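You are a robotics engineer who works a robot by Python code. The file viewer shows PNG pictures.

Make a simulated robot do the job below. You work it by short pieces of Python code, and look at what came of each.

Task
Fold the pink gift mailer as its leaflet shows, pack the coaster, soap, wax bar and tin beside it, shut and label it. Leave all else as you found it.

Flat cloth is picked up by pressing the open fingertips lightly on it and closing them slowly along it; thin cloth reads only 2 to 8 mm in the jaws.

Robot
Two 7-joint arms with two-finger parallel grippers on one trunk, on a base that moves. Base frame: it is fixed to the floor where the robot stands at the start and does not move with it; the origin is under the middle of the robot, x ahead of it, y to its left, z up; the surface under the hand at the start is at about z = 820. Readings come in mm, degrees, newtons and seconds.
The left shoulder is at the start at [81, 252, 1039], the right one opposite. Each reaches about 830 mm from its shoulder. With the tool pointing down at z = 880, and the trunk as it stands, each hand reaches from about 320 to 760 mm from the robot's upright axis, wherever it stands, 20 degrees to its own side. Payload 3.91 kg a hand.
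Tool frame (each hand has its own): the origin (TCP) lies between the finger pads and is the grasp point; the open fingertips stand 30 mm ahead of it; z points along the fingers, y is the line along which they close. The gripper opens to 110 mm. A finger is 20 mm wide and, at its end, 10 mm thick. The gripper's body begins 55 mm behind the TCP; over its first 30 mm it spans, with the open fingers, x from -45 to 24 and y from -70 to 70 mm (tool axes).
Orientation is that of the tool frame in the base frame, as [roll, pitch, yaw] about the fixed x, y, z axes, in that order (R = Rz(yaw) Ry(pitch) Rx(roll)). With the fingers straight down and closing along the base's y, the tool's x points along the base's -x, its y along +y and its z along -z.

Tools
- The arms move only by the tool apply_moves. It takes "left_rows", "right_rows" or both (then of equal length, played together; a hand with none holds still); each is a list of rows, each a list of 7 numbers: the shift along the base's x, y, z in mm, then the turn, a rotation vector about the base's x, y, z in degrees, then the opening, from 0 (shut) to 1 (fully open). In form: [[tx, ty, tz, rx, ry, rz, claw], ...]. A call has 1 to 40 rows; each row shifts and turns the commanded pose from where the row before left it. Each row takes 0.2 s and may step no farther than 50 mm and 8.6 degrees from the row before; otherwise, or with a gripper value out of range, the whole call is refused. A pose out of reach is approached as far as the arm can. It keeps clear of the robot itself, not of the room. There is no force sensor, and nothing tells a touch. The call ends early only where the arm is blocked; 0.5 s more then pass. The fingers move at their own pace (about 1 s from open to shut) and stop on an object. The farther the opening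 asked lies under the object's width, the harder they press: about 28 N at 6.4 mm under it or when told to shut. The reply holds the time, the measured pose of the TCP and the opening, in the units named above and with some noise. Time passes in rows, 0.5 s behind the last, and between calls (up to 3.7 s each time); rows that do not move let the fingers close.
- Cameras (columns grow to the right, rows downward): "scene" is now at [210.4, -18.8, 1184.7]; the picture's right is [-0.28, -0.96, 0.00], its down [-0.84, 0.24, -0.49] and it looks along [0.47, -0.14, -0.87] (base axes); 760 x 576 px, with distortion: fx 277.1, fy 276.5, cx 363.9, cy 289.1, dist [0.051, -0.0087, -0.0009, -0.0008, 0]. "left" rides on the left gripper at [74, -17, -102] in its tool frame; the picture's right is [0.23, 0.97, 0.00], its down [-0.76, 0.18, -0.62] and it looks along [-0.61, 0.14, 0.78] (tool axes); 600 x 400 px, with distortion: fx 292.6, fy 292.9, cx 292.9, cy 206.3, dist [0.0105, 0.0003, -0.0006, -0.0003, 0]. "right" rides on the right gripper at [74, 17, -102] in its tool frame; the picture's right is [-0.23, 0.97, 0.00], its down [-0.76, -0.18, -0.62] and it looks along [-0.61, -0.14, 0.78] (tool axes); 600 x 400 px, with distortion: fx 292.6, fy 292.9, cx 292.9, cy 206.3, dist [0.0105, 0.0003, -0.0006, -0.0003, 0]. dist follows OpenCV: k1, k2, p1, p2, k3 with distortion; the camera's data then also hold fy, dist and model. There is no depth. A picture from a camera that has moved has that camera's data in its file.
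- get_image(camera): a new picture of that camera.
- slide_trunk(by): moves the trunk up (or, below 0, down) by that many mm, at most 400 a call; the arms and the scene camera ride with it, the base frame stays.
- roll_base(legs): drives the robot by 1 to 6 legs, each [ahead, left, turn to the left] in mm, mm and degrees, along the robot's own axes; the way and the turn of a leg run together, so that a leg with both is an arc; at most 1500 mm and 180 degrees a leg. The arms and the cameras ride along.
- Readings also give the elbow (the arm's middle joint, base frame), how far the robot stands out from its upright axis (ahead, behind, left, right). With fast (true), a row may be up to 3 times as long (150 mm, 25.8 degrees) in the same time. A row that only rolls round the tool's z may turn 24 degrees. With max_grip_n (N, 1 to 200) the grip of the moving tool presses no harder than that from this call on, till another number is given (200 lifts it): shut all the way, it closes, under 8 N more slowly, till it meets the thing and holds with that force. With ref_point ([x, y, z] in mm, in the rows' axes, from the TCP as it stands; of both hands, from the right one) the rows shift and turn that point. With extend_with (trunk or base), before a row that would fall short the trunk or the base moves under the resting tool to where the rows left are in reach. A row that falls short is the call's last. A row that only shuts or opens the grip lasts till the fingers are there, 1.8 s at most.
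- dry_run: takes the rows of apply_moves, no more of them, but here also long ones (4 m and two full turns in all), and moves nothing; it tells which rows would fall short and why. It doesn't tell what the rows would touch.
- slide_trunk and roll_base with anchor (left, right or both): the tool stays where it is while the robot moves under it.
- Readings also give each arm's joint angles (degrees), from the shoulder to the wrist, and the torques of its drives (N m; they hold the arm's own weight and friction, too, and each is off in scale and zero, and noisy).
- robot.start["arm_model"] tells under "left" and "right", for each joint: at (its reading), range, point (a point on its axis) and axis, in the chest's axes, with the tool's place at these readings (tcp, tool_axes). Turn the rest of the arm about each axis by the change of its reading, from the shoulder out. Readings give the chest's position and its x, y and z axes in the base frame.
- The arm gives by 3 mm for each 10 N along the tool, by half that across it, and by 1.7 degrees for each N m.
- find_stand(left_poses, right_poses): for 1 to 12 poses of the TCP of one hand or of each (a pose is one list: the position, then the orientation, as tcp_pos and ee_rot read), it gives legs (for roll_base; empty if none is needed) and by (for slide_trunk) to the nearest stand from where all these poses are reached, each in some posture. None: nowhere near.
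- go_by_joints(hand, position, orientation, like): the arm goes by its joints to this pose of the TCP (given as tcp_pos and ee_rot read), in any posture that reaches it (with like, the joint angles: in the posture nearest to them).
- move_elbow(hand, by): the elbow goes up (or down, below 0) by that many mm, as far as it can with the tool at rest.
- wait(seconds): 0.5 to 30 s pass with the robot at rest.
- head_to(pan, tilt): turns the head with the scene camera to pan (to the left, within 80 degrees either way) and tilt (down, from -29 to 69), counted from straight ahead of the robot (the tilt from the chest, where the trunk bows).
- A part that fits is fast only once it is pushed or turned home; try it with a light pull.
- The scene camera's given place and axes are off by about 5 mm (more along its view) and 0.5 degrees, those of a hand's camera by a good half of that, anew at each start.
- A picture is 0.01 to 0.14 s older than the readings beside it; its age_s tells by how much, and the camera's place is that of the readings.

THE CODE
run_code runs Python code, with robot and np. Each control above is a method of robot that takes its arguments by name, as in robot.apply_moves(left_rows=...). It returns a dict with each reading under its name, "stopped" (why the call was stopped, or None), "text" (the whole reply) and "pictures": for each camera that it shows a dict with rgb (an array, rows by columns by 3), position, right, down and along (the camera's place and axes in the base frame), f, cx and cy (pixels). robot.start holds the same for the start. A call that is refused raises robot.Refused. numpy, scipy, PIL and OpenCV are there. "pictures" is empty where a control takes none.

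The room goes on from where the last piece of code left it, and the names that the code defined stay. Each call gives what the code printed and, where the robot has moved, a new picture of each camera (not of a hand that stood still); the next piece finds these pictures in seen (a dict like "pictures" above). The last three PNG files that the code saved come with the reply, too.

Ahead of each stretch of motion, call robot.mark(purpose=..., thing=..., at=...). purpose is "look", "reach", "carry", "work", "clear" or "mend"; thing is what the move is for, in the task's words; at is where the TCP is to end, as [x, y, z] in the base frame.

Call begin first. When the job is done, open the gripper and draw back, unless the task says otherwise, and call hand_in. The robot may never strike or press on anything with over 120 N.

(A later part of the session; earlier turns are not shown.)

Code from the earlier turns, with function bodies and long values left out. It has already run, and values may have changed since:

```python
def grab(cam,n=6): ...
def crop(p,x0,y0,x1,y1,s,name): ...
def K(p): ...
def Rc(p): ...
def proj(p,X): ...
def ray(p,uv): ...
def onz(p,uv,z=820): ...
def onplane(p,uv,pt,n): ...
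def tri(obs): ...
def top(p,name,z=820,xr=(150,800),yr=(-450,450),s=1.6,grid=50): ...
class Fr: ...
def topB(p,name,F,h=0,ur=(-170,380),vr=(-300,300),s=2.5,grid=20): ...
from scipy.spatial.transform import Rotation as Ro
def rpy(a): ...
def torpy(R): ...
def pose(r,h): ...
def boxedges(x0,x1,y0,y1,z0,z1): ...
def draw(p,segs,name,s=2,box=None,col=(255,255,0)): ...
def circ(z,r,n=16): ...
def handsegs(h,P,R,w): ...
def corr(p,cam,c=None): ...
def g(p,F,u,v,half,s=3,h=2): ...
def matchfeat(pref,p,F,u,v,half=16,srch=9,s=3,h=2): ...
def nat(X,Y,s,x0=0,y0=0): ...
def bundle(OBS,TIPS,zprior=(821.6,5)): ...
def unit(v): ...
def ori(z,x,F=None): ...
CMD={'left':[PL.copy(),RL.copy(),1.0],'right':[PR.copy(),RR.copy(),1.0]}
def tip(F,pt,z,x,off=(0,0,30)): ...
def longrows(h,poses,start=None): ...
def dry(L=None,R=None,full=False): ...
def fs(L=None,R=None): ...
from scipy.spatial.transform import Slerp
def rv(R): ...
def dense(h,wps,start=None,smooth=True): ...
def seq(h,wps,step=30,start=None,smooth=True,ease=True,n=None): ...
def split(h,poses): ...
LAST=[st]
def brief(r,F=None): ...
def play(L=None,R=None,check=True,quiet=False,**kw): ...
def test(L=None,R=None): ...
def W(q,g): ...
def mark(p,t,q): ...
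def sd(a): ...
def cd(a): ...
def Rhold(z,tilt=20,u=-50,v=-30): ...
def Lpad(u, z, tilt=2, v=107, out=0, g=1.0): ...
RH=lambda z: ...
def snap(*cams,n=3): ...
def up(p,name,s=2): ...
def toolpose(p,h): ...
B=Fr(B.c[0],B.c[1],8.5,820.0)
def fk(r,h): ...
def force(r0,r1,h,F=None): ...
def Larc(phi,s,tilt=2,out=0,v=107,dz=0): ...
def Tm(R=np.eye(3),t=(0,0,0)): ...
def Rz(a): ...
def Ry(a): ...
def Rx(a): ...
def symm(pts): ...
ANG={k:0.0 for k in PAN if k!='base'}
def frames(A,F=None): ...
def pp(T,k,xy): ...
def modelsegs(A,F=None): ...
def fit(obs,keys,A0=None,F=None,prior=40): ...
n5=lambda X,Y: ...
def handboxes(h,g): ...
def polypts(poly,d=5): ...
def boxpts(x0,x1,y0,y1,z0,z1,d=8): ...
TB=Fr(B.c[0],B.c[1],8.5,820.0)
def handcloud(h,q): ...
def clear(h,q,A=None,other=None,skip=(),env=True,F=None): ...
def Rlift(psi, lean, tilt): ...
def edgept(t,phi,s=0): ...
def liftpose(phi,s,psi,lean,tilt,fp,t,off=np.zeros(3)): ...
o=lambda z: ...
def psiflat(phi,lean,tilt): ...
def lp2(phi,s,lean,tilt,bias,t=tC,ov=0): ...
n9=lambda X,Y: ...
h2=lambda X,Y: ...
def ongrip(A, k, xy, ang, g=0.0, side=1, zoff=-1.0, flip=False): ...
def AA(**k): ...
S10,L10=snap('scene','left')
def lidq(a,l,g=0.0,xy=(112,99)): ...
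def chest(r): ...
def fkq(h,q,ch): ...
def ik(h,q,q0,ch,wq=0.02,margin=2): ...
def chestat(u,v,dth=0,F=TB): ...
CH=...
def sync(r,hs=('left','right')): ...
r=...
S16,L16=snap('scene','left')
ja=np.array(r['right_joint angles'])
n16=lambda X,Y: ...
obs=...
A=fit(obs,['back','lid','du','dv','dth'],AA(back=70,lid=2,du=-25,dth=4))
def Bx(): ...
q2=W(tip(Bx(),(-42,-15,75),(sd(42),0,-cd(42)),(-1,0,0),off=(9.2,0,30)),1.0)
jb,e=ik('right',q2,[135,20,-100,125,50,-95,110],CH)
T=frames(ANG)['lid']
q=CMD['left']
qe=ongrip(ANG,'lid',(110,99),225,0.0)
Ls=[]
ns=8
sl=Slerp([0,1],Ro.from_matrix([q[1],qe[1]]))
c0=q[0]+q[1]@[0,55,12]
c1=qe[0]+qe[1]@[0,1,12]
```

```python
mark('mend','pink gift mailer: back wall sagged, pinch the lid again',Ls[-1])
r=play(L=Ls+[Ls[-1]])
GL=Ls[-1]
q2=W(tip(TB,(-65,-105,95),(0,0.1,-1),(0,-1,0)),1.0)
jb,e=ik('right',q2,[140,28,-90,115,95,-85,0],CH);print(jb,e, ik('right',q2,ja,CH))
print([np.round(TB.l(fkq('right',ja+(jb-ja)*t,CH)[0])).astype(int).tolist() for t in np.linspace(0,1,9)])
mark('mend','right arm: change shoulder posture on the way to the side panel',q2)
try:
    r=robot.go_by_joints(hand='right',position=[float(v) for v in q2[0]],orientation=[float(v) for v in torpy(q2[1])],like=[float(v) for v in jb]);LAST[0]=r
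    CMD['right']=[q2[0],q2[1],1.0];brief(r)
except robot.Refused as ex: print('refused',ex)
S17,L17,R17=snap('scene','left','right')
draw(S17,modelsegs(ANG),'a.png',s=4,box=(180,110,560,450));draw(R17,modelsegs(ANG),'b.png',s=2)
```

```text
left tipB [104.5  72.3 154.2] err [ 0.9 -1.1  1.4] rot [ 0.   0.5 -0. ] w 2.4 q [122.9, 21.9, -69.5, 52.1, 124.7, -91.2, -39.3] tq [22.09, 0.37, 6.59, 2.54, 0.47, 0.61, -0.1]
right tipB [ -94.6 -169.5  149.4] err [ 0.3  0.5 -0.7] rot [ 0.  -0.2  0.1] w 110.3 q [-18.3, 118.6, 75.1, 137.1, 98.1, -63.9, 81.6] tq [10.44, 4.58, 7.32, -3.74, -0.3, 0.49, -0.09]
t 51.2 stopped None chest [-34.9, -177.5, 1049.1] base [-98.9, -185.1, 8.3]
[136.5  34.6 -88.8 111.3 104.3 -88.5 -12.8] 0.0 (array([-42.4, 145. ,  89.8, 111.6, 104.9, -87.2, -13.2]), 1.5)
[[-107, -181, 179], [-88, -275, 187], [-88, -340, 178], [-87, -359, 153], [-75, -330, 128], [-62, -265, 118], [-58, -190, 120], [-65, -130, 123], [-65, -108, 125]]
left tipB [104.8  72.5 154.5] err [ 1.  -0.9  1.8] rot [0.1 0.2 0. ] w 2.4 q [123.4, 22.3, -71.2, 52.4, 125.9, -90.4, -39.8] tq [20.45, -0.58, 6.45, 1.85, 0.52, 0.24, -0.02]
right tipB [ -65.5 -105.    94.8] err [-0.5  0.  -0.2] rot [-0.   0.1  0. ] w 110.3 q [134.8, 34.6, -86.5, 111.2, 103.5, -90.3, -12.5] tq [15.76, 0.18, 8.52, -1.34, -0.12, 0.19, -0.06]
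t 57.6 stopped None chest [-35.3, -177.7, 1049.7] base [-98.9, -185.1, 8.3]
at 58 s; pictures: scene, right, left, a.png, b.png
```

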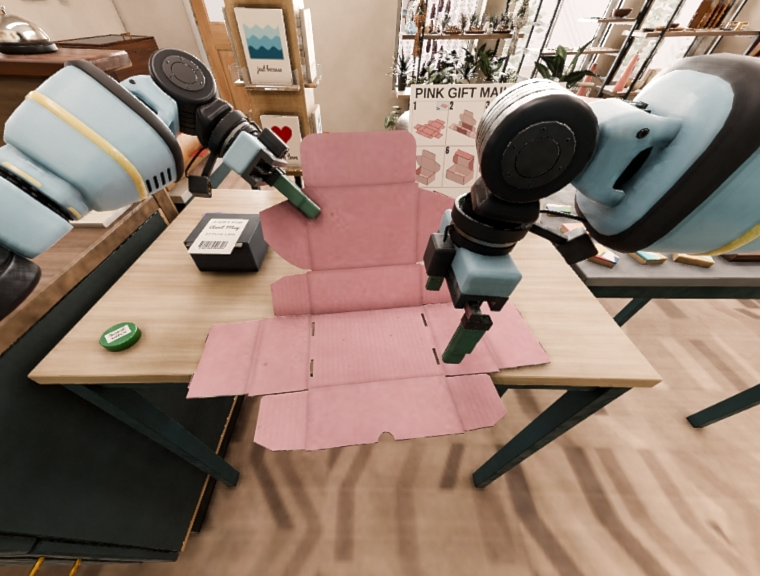

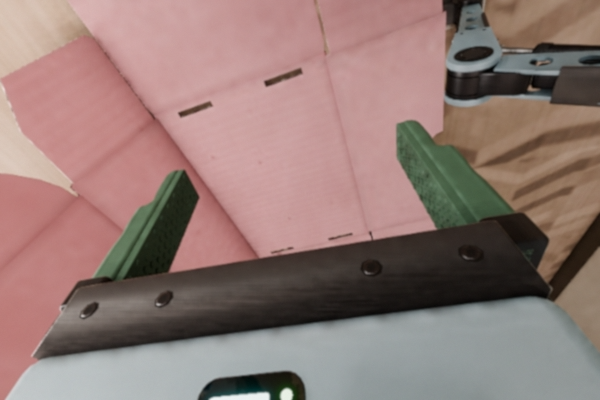

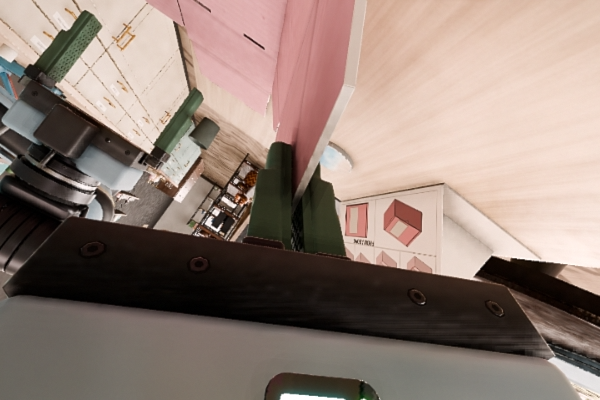

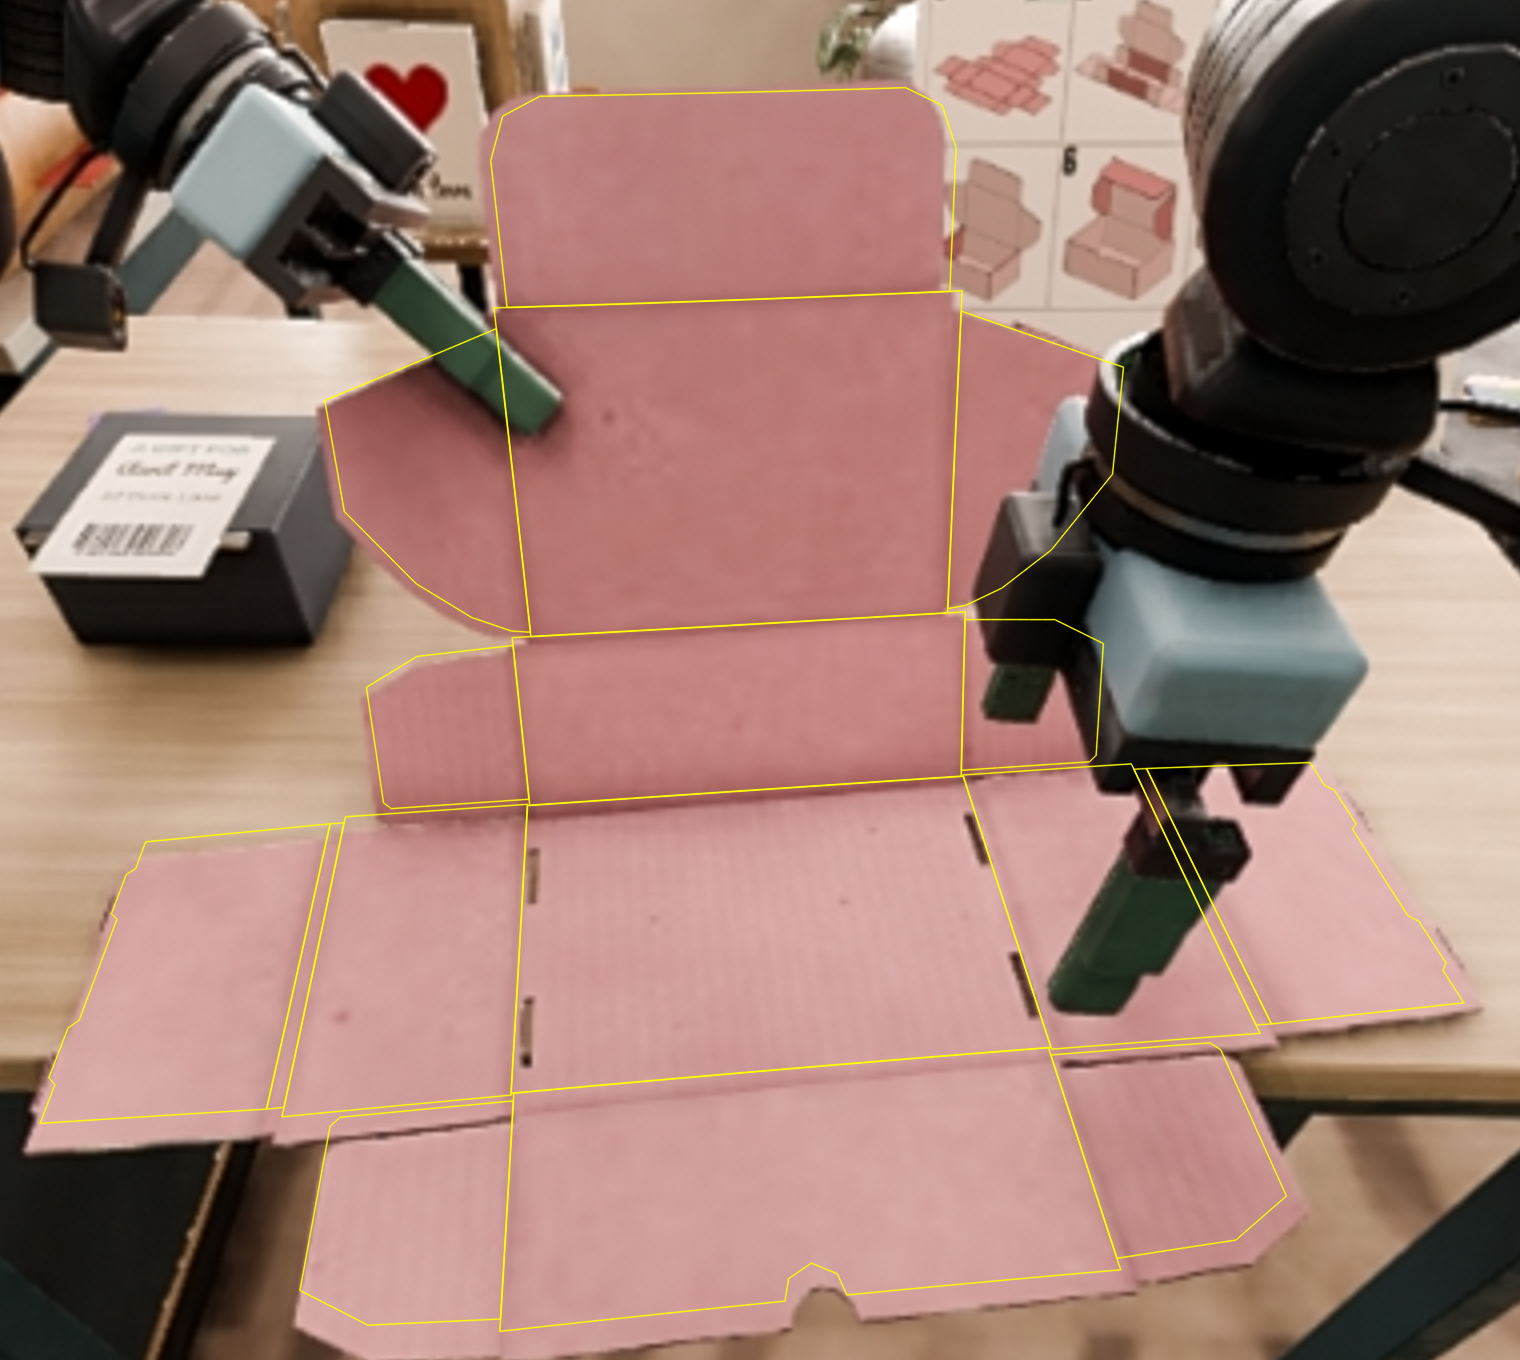

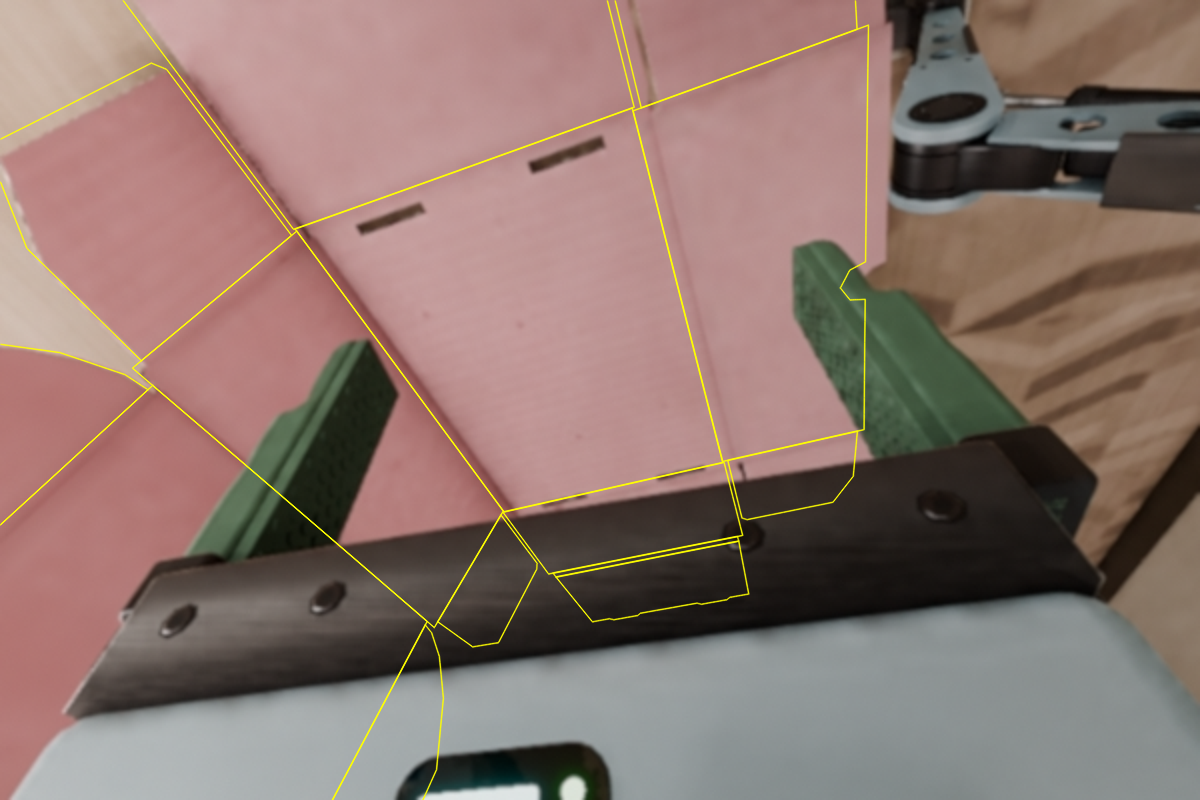

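```python
obs=[(S17,'lid',(133,-92),n16(952,285)),(S17,'lid',(133,92),n16(486,305)),(S17,'lid',(0,-92),n16(940,610)),(S17,'lid',(0,92),n16(523,640)),(S17,'eBL',(64,-60),n16(361,698)),(S17,'wL',(69,-101),n16(316,406)),
(S17,'iL',(77,63.5),n16(23,1153)),(S17,'iR',(77,-63.5),n16(1483,1009)),(S17,'eFR',(64,-60),n16(1307,1216)),(S17,'eFL',(64,60),n16(295,1327)),(S17,'front',(0,-100),n16(512,1116)),(S17,'front',(0,100),n16(1063,1061)),(S17,'base',(36.5,96),n16(533,876)),(S17,'base',(-36.5,96),n16(527,1031)),(S17,'base',(36.5,-96),n16(976,838)),(S17,'base',(-36.5,-96),n16(1023,985)),
(R17,'base',(36.5,-96),h2(391,219)),(R17,'base',(-36.5,-96),h2(567,155)),(R17,'eBR',(64,60),h2(3,160)),(R17,'lid',(0,-92),h2(155,385)),(R17,'front',(78.5,100),h2(892,23))]
A=fit(obs,['back','lid','du','dv','dth']);ANG.update(A)
T=frames(ANG)['lid'];P,R=toolpose(L17,'left');print('grip in lid',T[:3,:3].T@(P-T[:3,3]),T[:3,:3].T@(CMD['left'][0]-T[:3,3]),np.round(T[:3,:3].T@CMD['left'][1],3))
for p in(L10,L17):
    Pq,Rq=toolpose(p,'left')
    uv=h2(665,248) if p is L10 else (344,84)
    print('wing corner in tool',Rq.T@(onplane(p,[uv],Pq-Rq[:,1]*1.2,Rq[:,1])[0]-Pq))
up(L17,'b.png')
```

```text
{'back': 54.9, 'lid': 13.0, 'du': -36.4, 'dv': -15.5, 'dth': 5.9} res [[-0.8, 4.0], [-0.3, 3.9], [-0.9, 1.9], [0.3, 1.2], [-0.3, -0.1], [0.3, 1.9], [0.5, -0.2], [-4.3, 0.5], [-3.8, -1.4], [-0.6, -1.4], [-0.8, -0.3], [-3.3, 0.1], [-1.0, 0.3], [-0.9, -0.0], [-2.3, 0.8], [-2.3, 0.1], [-0.1, -1.8], [-0.9, -1.8], [0.1, -2.9], [2.8, -0.8], [-2.5, -2.5]]
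grip in lid [114.79834706  93.79749957   1.13069307] [114.77342534  95.06289228   0.63065727] [[-0.704 -0.012 -0.71 ]
 [ 0.71  -0.012 -0.704]
 [ 0.    -1.     0.017]]
wing corner in tool [ 49.85592812  -1.2        -39.76741908]
wing corner in tool [ 58.53222452  -1.2        -38.54017844]
at 58 s; pictures: b.png
```

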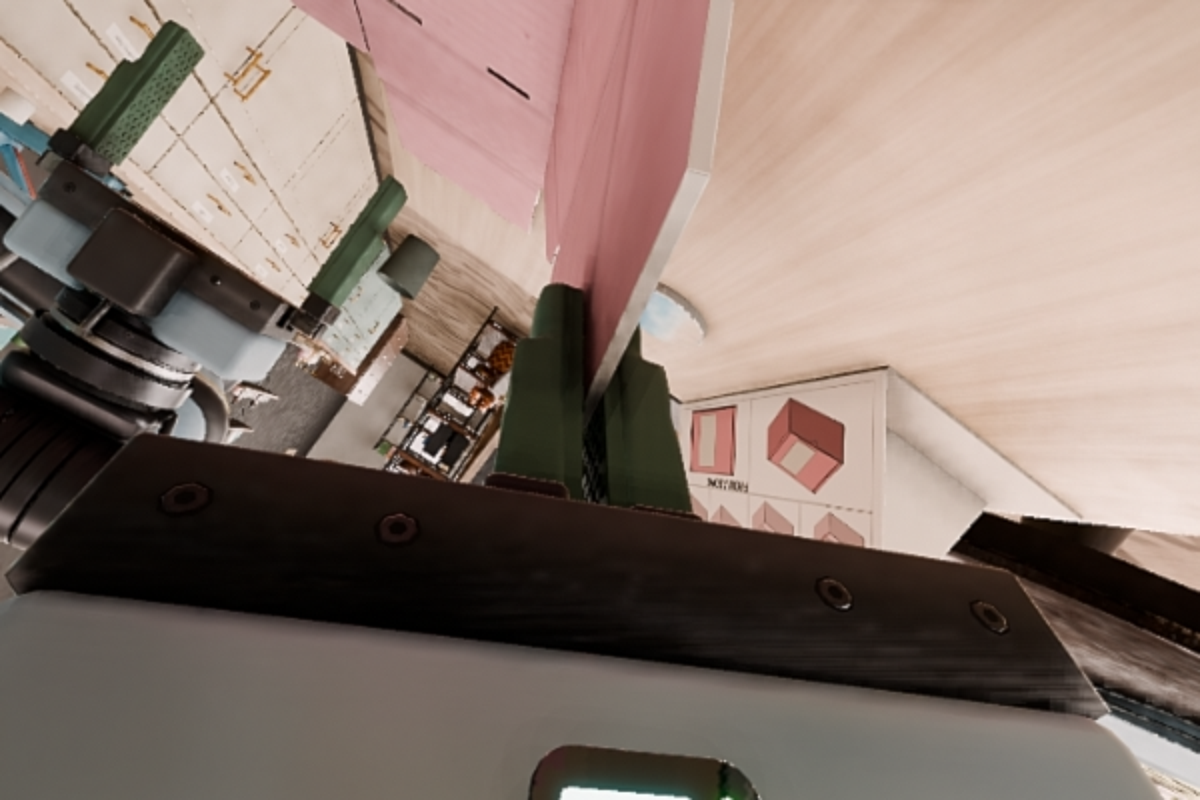

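```python
GX=(114.5,95)
def lidq(a,l,g=0.0,xy=None,**k): return ongrip(AA(back=a,lid=l,**k),'lid',xy or GX,225,g,zoff=0.0)
TG=dict(du=-47,dv=-15,dth=0)
BT=Fr(*B.w([-47,-15,0])[:2],8.5)
def Rside(z,F,v=-197,lean=25,g=0.9,u=0): return W(tip(F,(u,v,z),(0,sd(lean),-cd(lean)),(0,-1,0),off=(9.2,0,30)),g)
Ls=seq('left',[lidq(55,12,**TG)],n=7)
Rs=seq('right',[Rside(60,BT,v=-175),Rside(15,BT)],n=7)
test(L=Ls,R=Rs)
fold=[(a,float(np.interp(a,[55,90,155],[12,6,4]))) for a in(59,66,74,82,90,98,106,114,122,130,138,145,151,155)]
Lf=[lidq(a,l,**TG) for a,l in fold]
test(L=[Ls[-1]]+Lf,R=[Rside(-6,BT)])
for (a,l),q in list(zip(fold,Lf))[3::2]:
    A=AA(back=a,lid=l+3,**TG)
    print(a,clear('left',q,A,other=Rside(0,BT),skip=('f+tip','f+','f-','f-tip'))[:2],clear('right',Rside(0,BT),A,skip=('table','iR','oR','sR'))[2:4],ik('left',q,r['left_joint angles'],CH))
```

```text
7 every row is in reach
15 left hand would fall short: row 11, 12, 13, 14, 15 (row 11: joint 4 at its end (1 is at the shoulder); short by 8.0 mm and 2.0 degrees; the last pose is in reach with the trunk moved by 100.0 mm; with extend_with the robot looks for a place from which the rows are in reach)
82 [(26.9, 'plug', 'tuck'), (29.9, 'rail', 'tuck')] [(18.9, 'f-tip', 'eBR'), (21.9, 'f+', 'table')] (array([121.6,  36.8, -68.3,  90.5, 115.1, -73.9, -35.4]), 0.0)
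98 [(26.9, 'plug', 'tuck'), (29.9, 'rail', 'tuck')] [(17.9, 'f-tip', 'eBR'), (21.9, 'f+', 'table')] (array([118.6,  44.9, -65.5, 111.4, 102.5, -64.8, -29.4]), 0.0)
114 [(26.9, 'plug', 'tuck'), (29.9, 'rail', 'tuck')] [(16.9, 'f-tip', 'eBR'), (21.9, 'f+', 'table')] (array([110.4,  50.7, -60.3, 130.6,  82.7, -59.9, -22. ]), 0.0)
130 [(26.9, 'plug', 'tuck'), (29.9, 'rail', 'tuck')] [(15.9, 'f-tip', 'eBR'), (21.9, 'f+', 'table')] (array([108. ,  56.2, -67.1, 142. ,  64.2, -51.1, -19.6]), 16.1)
145 [(26.9, 'plug', 'tuck'), (29.9, 'rail', 'tuck')] [(15.6, 'f-tip', 'eBR'), (21.9, 'f+', 'table')] (array([104.9,  62.1, -81.9, 142. ,  44. , -28.5, -25.3]), 53.9)
155 [(20.2, 'rail', 'table'), (23.9, 'rail', 'eFL')] [(15.6, 'f-tip', 'eBR'), (21.9, 'f+', 'table')] (array([ 49.4,  53.1, -42.8, 142. ,  31.8, -23.7, -54. ]), 58.0)
at 58 s; pictures: scene
```

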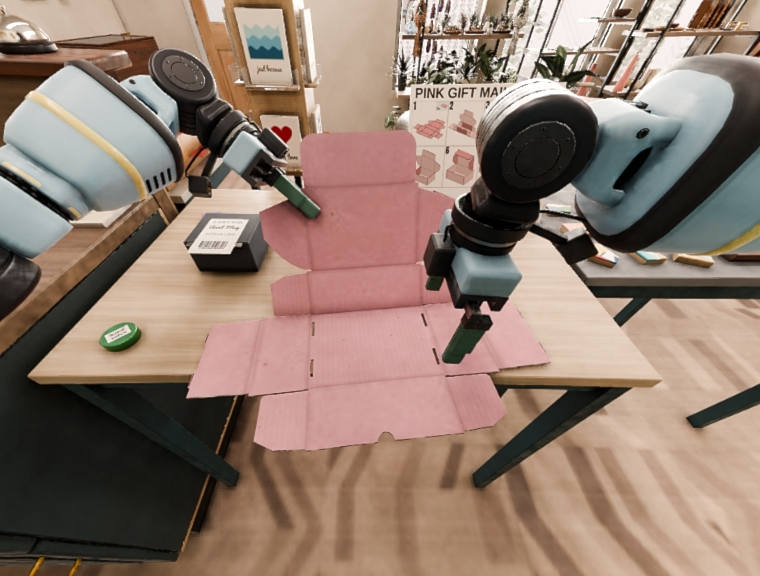

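```python
mark('reach','pink gift mailer: square it and hold the side panel',Rs[-1])
r=play(L=Ls,R=Rs);STa=r
S18,R18=snap('scene','right')
A=AA(back=55,lid=12,**TG)
draw(S18,modelsegs(A),'a.png',s=4,box=(180,110,560,460));draw(R18,modelsegs(A),'b.png',s=2)
```

```text
left tipB [103.5  57.9 151.9] err [-0.1 -1.   0.2] rot [0.3 0.3 0. ] w 2.4 q [124.0, 16.8, -71.3, 44.2, 125.8, -95.5, -45.5] tq [20.92, -0.72, 5.83, 2.03, 0.64, 0.4, -0.11]
right tipB [ -48.5 -203.    17.3] err [-1.5  0.6 -1.6] rot [0.1 0.  0.2] w 99.1 q [117.6, 59.9, -83.2, 113.8, 103.4, -72.7, -38.6] tq [14.57, 1.76, 9.01, 0.07, 0.14, 0.26, -0.08]
t 59.4 stopped None chest [-34.7, -177.2, 1049.9] base [-98.9, -185.1, 8.3]
at 59 s; pictures: scene, right, left, a.png, b.png
```

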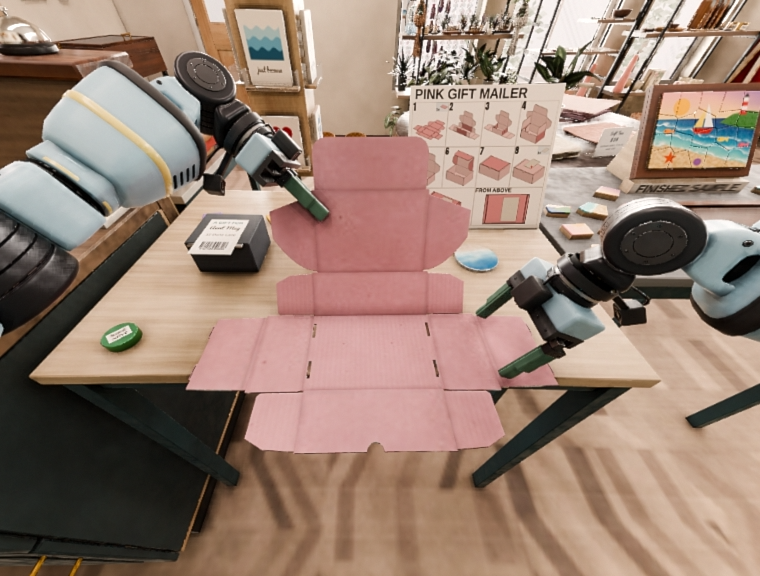

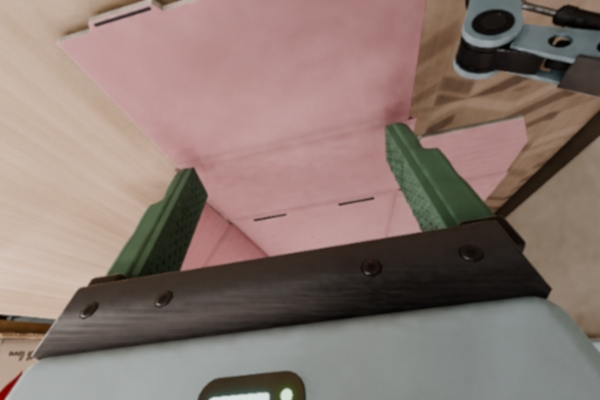

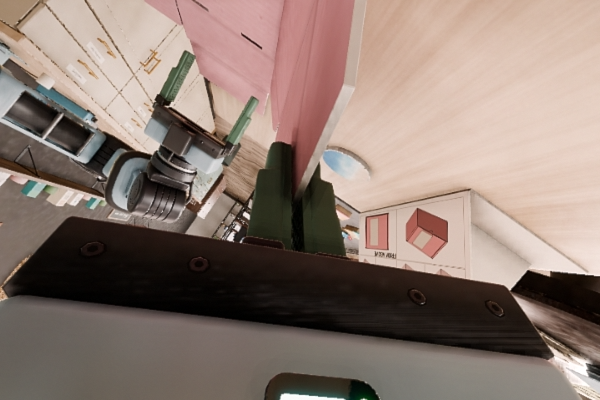

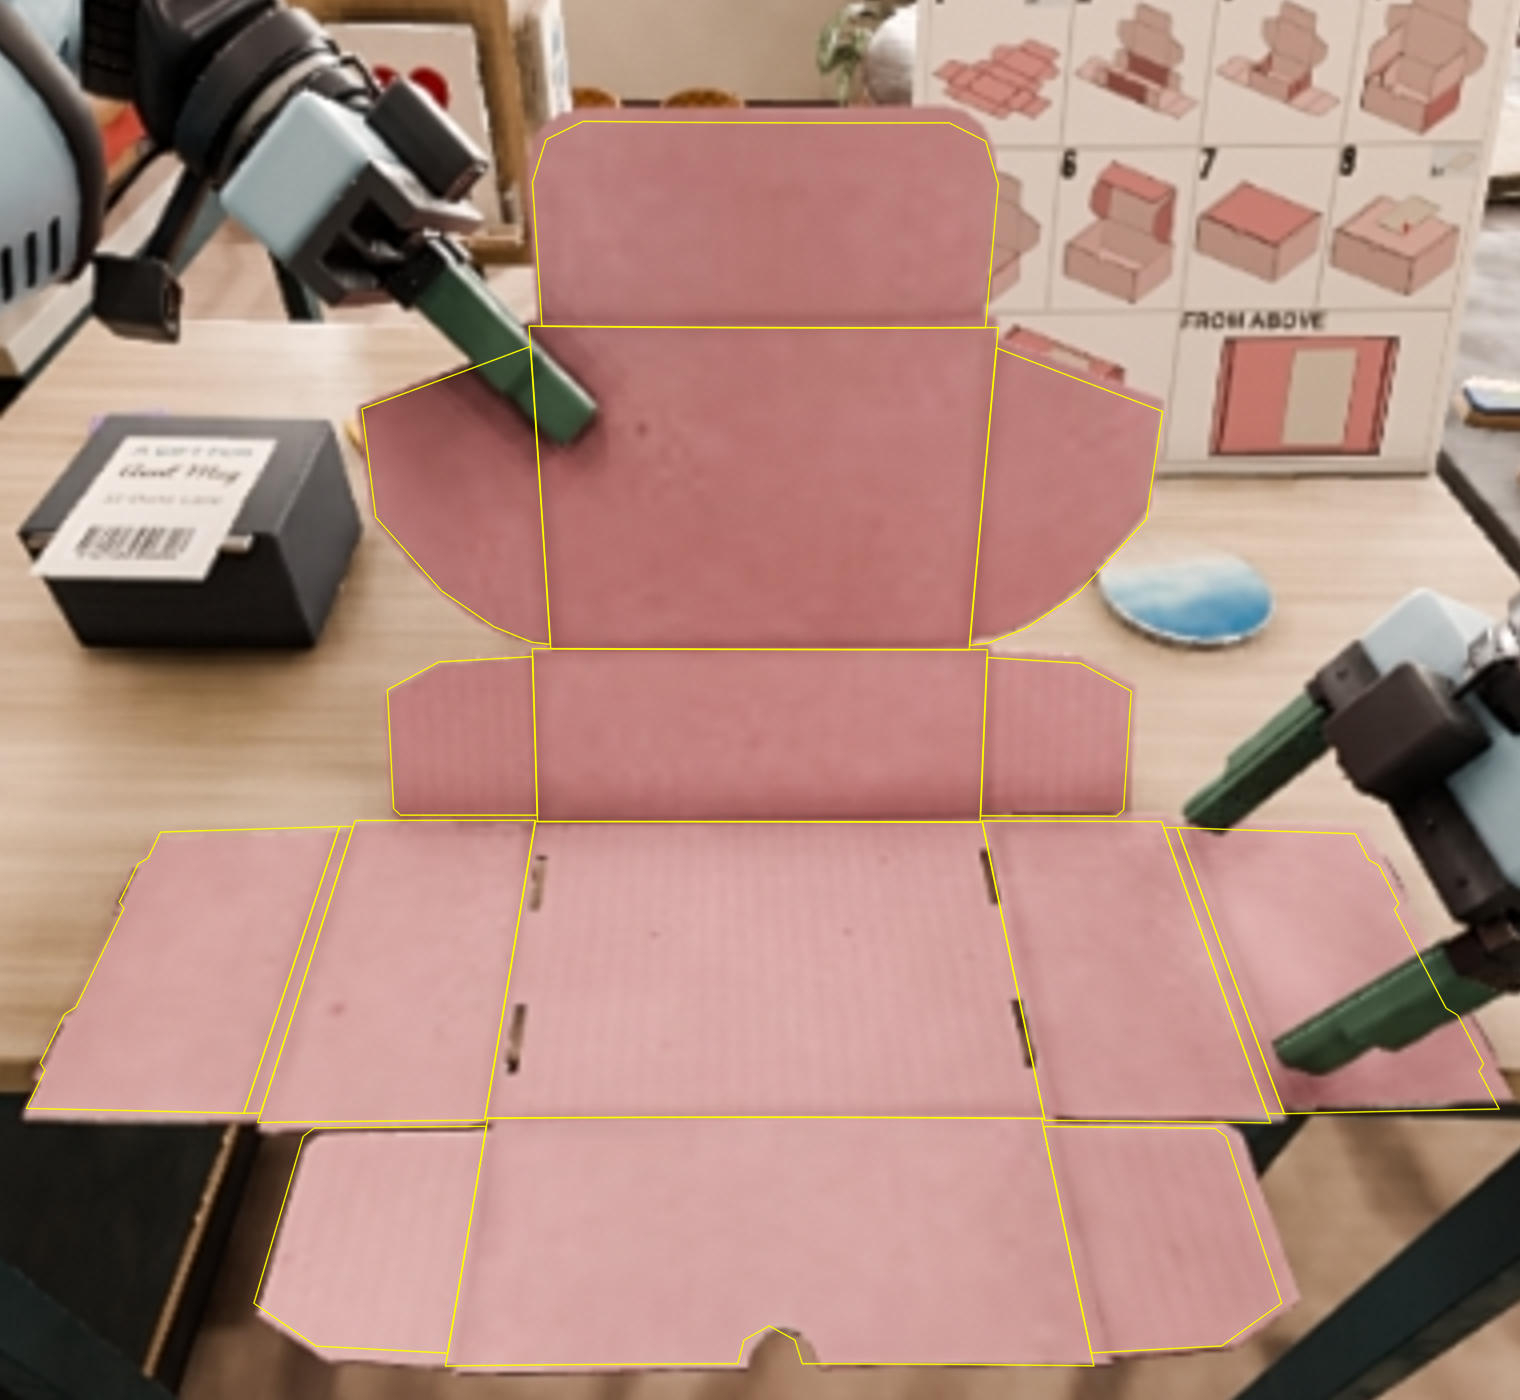

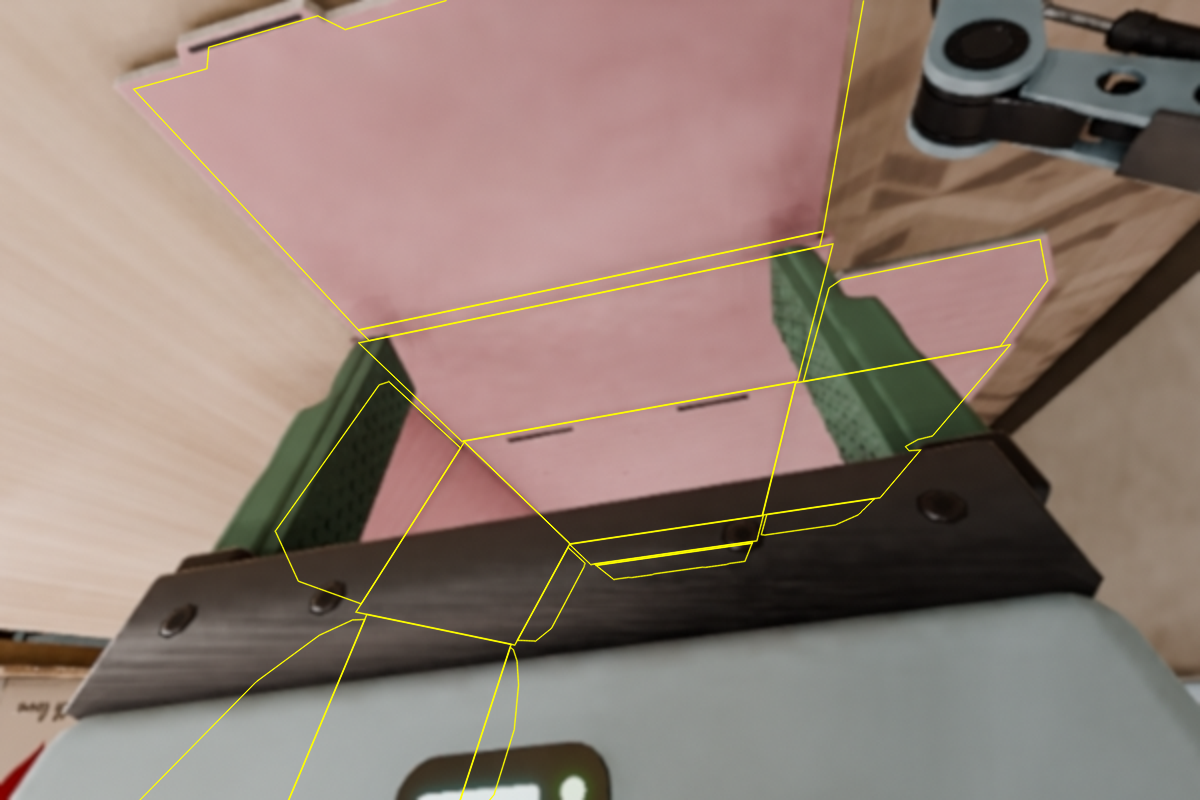

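```python
TG=dict(du=-47,dv=-16.5,dth=0.2);ANG.update(TG)
RS=lambda z: Rside(z,BT,v=-200,g=0.8,u=8)
mark('reach','pink gift mailer: hold the side panel',RS(-6))
r=play(R=seq('right',[RS(5),RS(-6)],n=5));print(force(STa,r,'right'))
Lf=[lidq(a,float(np.interp(a,[55,90,155],[12,6,4]))) for a in(57,62,69,77,85,92,96)]
mark('work','pink gift mailer: fold the back wall',Lf[-1])
r=play(L=Lf);STb=r
robot.mark(purpose='work',thing='pink gift mailer: trunk up for the deep fold',at=[float(v) for v in CMD['left'][0]])
r=robot.slide_trunk(by=110,anchor='both');LAST[0]=r;brief(r);print(r['text'].splitlines()[-4:])
S19,R19=snap('scene','right')
draw(S19,modelsegs(AA(back=96,lid=6)),'a.png',s=4,box=(180,150,560,500))
```

```text
left tipB [102.6  59.9 152.5] err [-1.2  1.   0.8] rot [0.4 0.2 0. ] w 2.4 q [123.9, 16.8, -71.3, 44.2, 125.7, -95.4, -45.7] tq [21.15, -0.91, 5.68, 2.37, 0.78, 0.07, -0.08]
right tipB [ -38.9 -206.8    5.7] err [ 0.1 -0.3  7.7] rot [ 0.3 -0.1  0.3] w 87.8 q [116.0, 59.3, -83.2, 111.5, 102.8, -71.8, -40.7] tq [7.58, 1.11, 2.49, -0.57, -1.01, -0.43, -0.2]
t 60.7 stopped None chest [-37.0, -177.7, 1051.9] base [-98.9, -185.1, 8.3]
[  2.2   2.1 -18.5]
left tipB [ -6.4  57.2 174.8] err [-1.3 -0.4  3.9] rot [ 0.3 -0.2  0.2] w 2.4 q [123.5, 44.3, -70.1, 108.7, 106.1, -63.7, -29.7] tq [15.28, -1.21, 8.46, 0.29, 0.59, 0.63, -0.08]
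right tipB [ -38.9 -206.8    5.7] err [ 0.1 -0.3  7.7] rot [ 0.3 -0.1  0.3] w 87.8 q [118.4, 59.5, -85.3, 111.7, 103.8, -71.3, -40.7] tq [7.65, 1.34, 2.53, -0.06, -1.05, -0.21, -0.11]
t 62.5 stopped None chest [-34.6, -177.5, 1046.0] base [-98.9, -185.1, 8.3]
left tipB [ -6.4  57.1 174.8] err [-1.3 -0.4  3.9] rot [ 0.2 -0.1  0.2] w 2.4 q [106.6, 45.0, -78.1, 107.4, 100.2, -53.1, -37.3] tq [14.65, -0.41, 6.72, 1.81, 0.4, 0.01, 0.09]
right tipB [ -38.9 -206.8    5.6] err [ 0.1 -0.3  7.6] rot [ 0.3 -0.1  0.3] w 87.8 q [102.3, 54.9, -93.1, 102.9, 98.1, -59.7, -47.9] tq [7.65, 1.28, 1.84, -0.82, -0.93, -0.18, -0.18]
t 64.6 stopped None chest [-56.1, -180.7, 1155.3] base [-98.9, -185.1, 8.3]
['stands out: [565.0, 288.0, 538.0, 576.0]', 'chest position: [-56.1, -180.7, 1155.3]', 'chest axes: [[0.8907, 0.1314, -0.4351], [-0.1461, 0.9893, -0.0003], [0.4304, 0.0638, 0.9004]]', 'head pan, tilt: [-0.1, 45.0]']
at 65 s; pictures: scene, right, left, a.png
```

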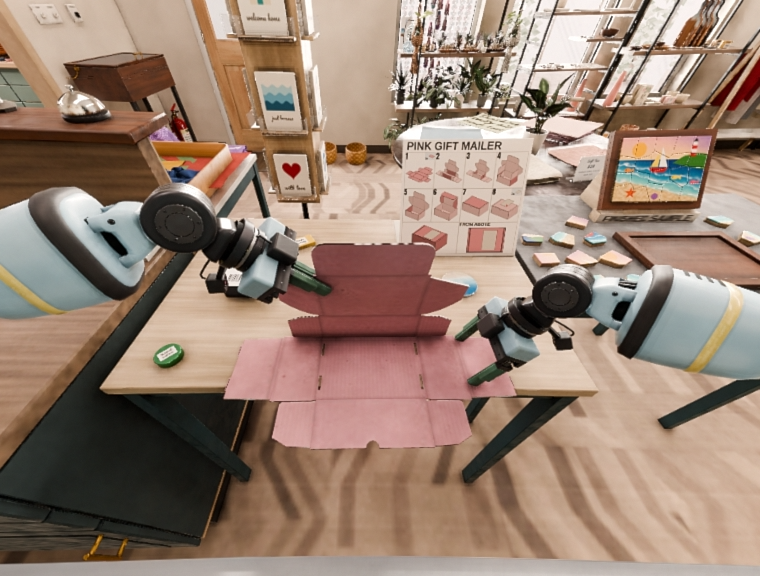

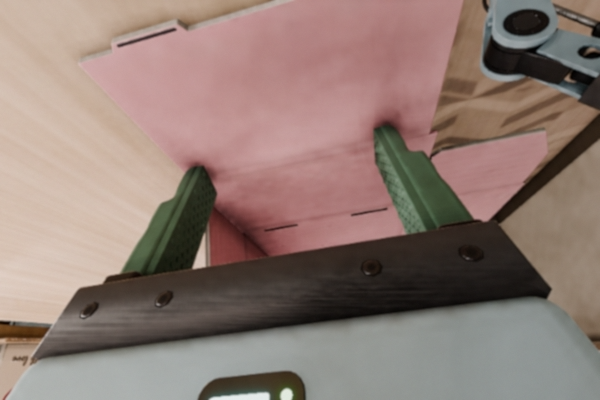

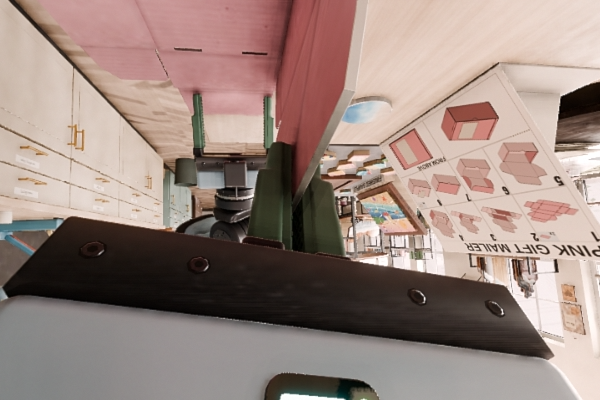

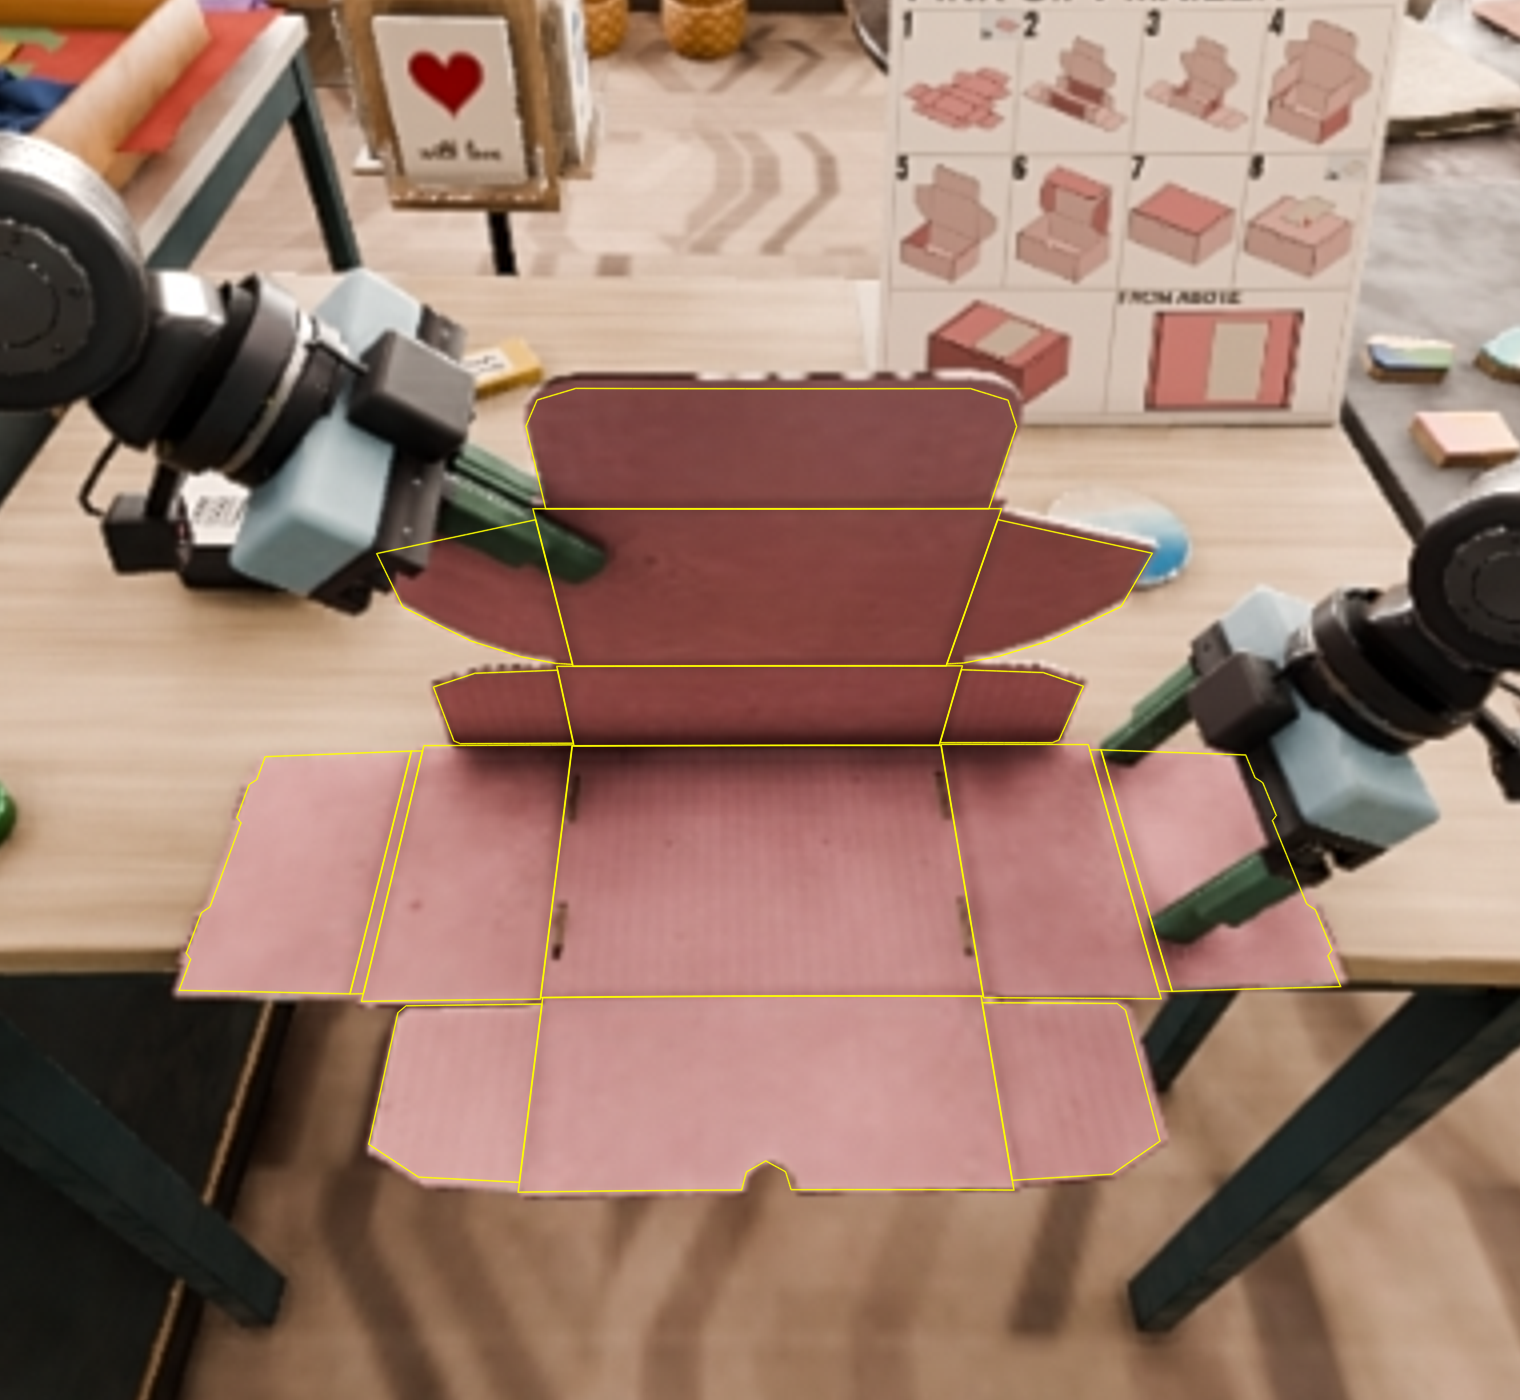

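```python
sync(r,['left']);CH=chest(r);GX=(117.5,95)
r=robot.head_to(pan=0,tilt=55)
Lf=[lidq(a,float(np.interp(a,[55,90,155],[12,6,3]))) for a in(99,105,113,121,129,137,144,150,154,156)]
print(clear('left',Lf[-1],AA(back=154,lid=8),skip=('f+tip','f+','f-','f-tip'))[:2])
mark('work','pink gift mailer: crease the back wall',Lf[-1])
r=play(L=Lf)
if r:
    S20,R20=snap('scene','right')
    draw(S20,modelsegs(AA(back=154,lid=6)),'a.png',s=4,box=(180,120,560,470))
```

```text
[(20.0, 'rail', 'table'), (25.8, 'rail', 'eFL')]
left tipB [-136.6   56.6   72.5] err [ 2.6 -0.3  3.3] rot [-0.7 -2.6  0. ] w 4.7 q [55.7, 56.1, -77.3, 140.2, -29.3, -35.8, -3.0] tq [2.93, 7.26, -1.06, 3.79, 2.13, 0.45, 0.52]
right tipB [ -38.8 -206.4    5.7] err [0.2 0.  7.7] rot [ 0.4 -0.  -0.2] w 87.8 q [102.6, 55.1, -93.0, 103.3, 98.0, -59.7, -47.4] tq [8.67, 2.37, 2.72, -0.38, -1.25, -0.02, -0.3]
t 68.1 stopped None chest [-55.7, -179.8, 1152.9] base [-98.9, -185.1, 8.3]
at 69 s; pictures: scene, left, a.png
```

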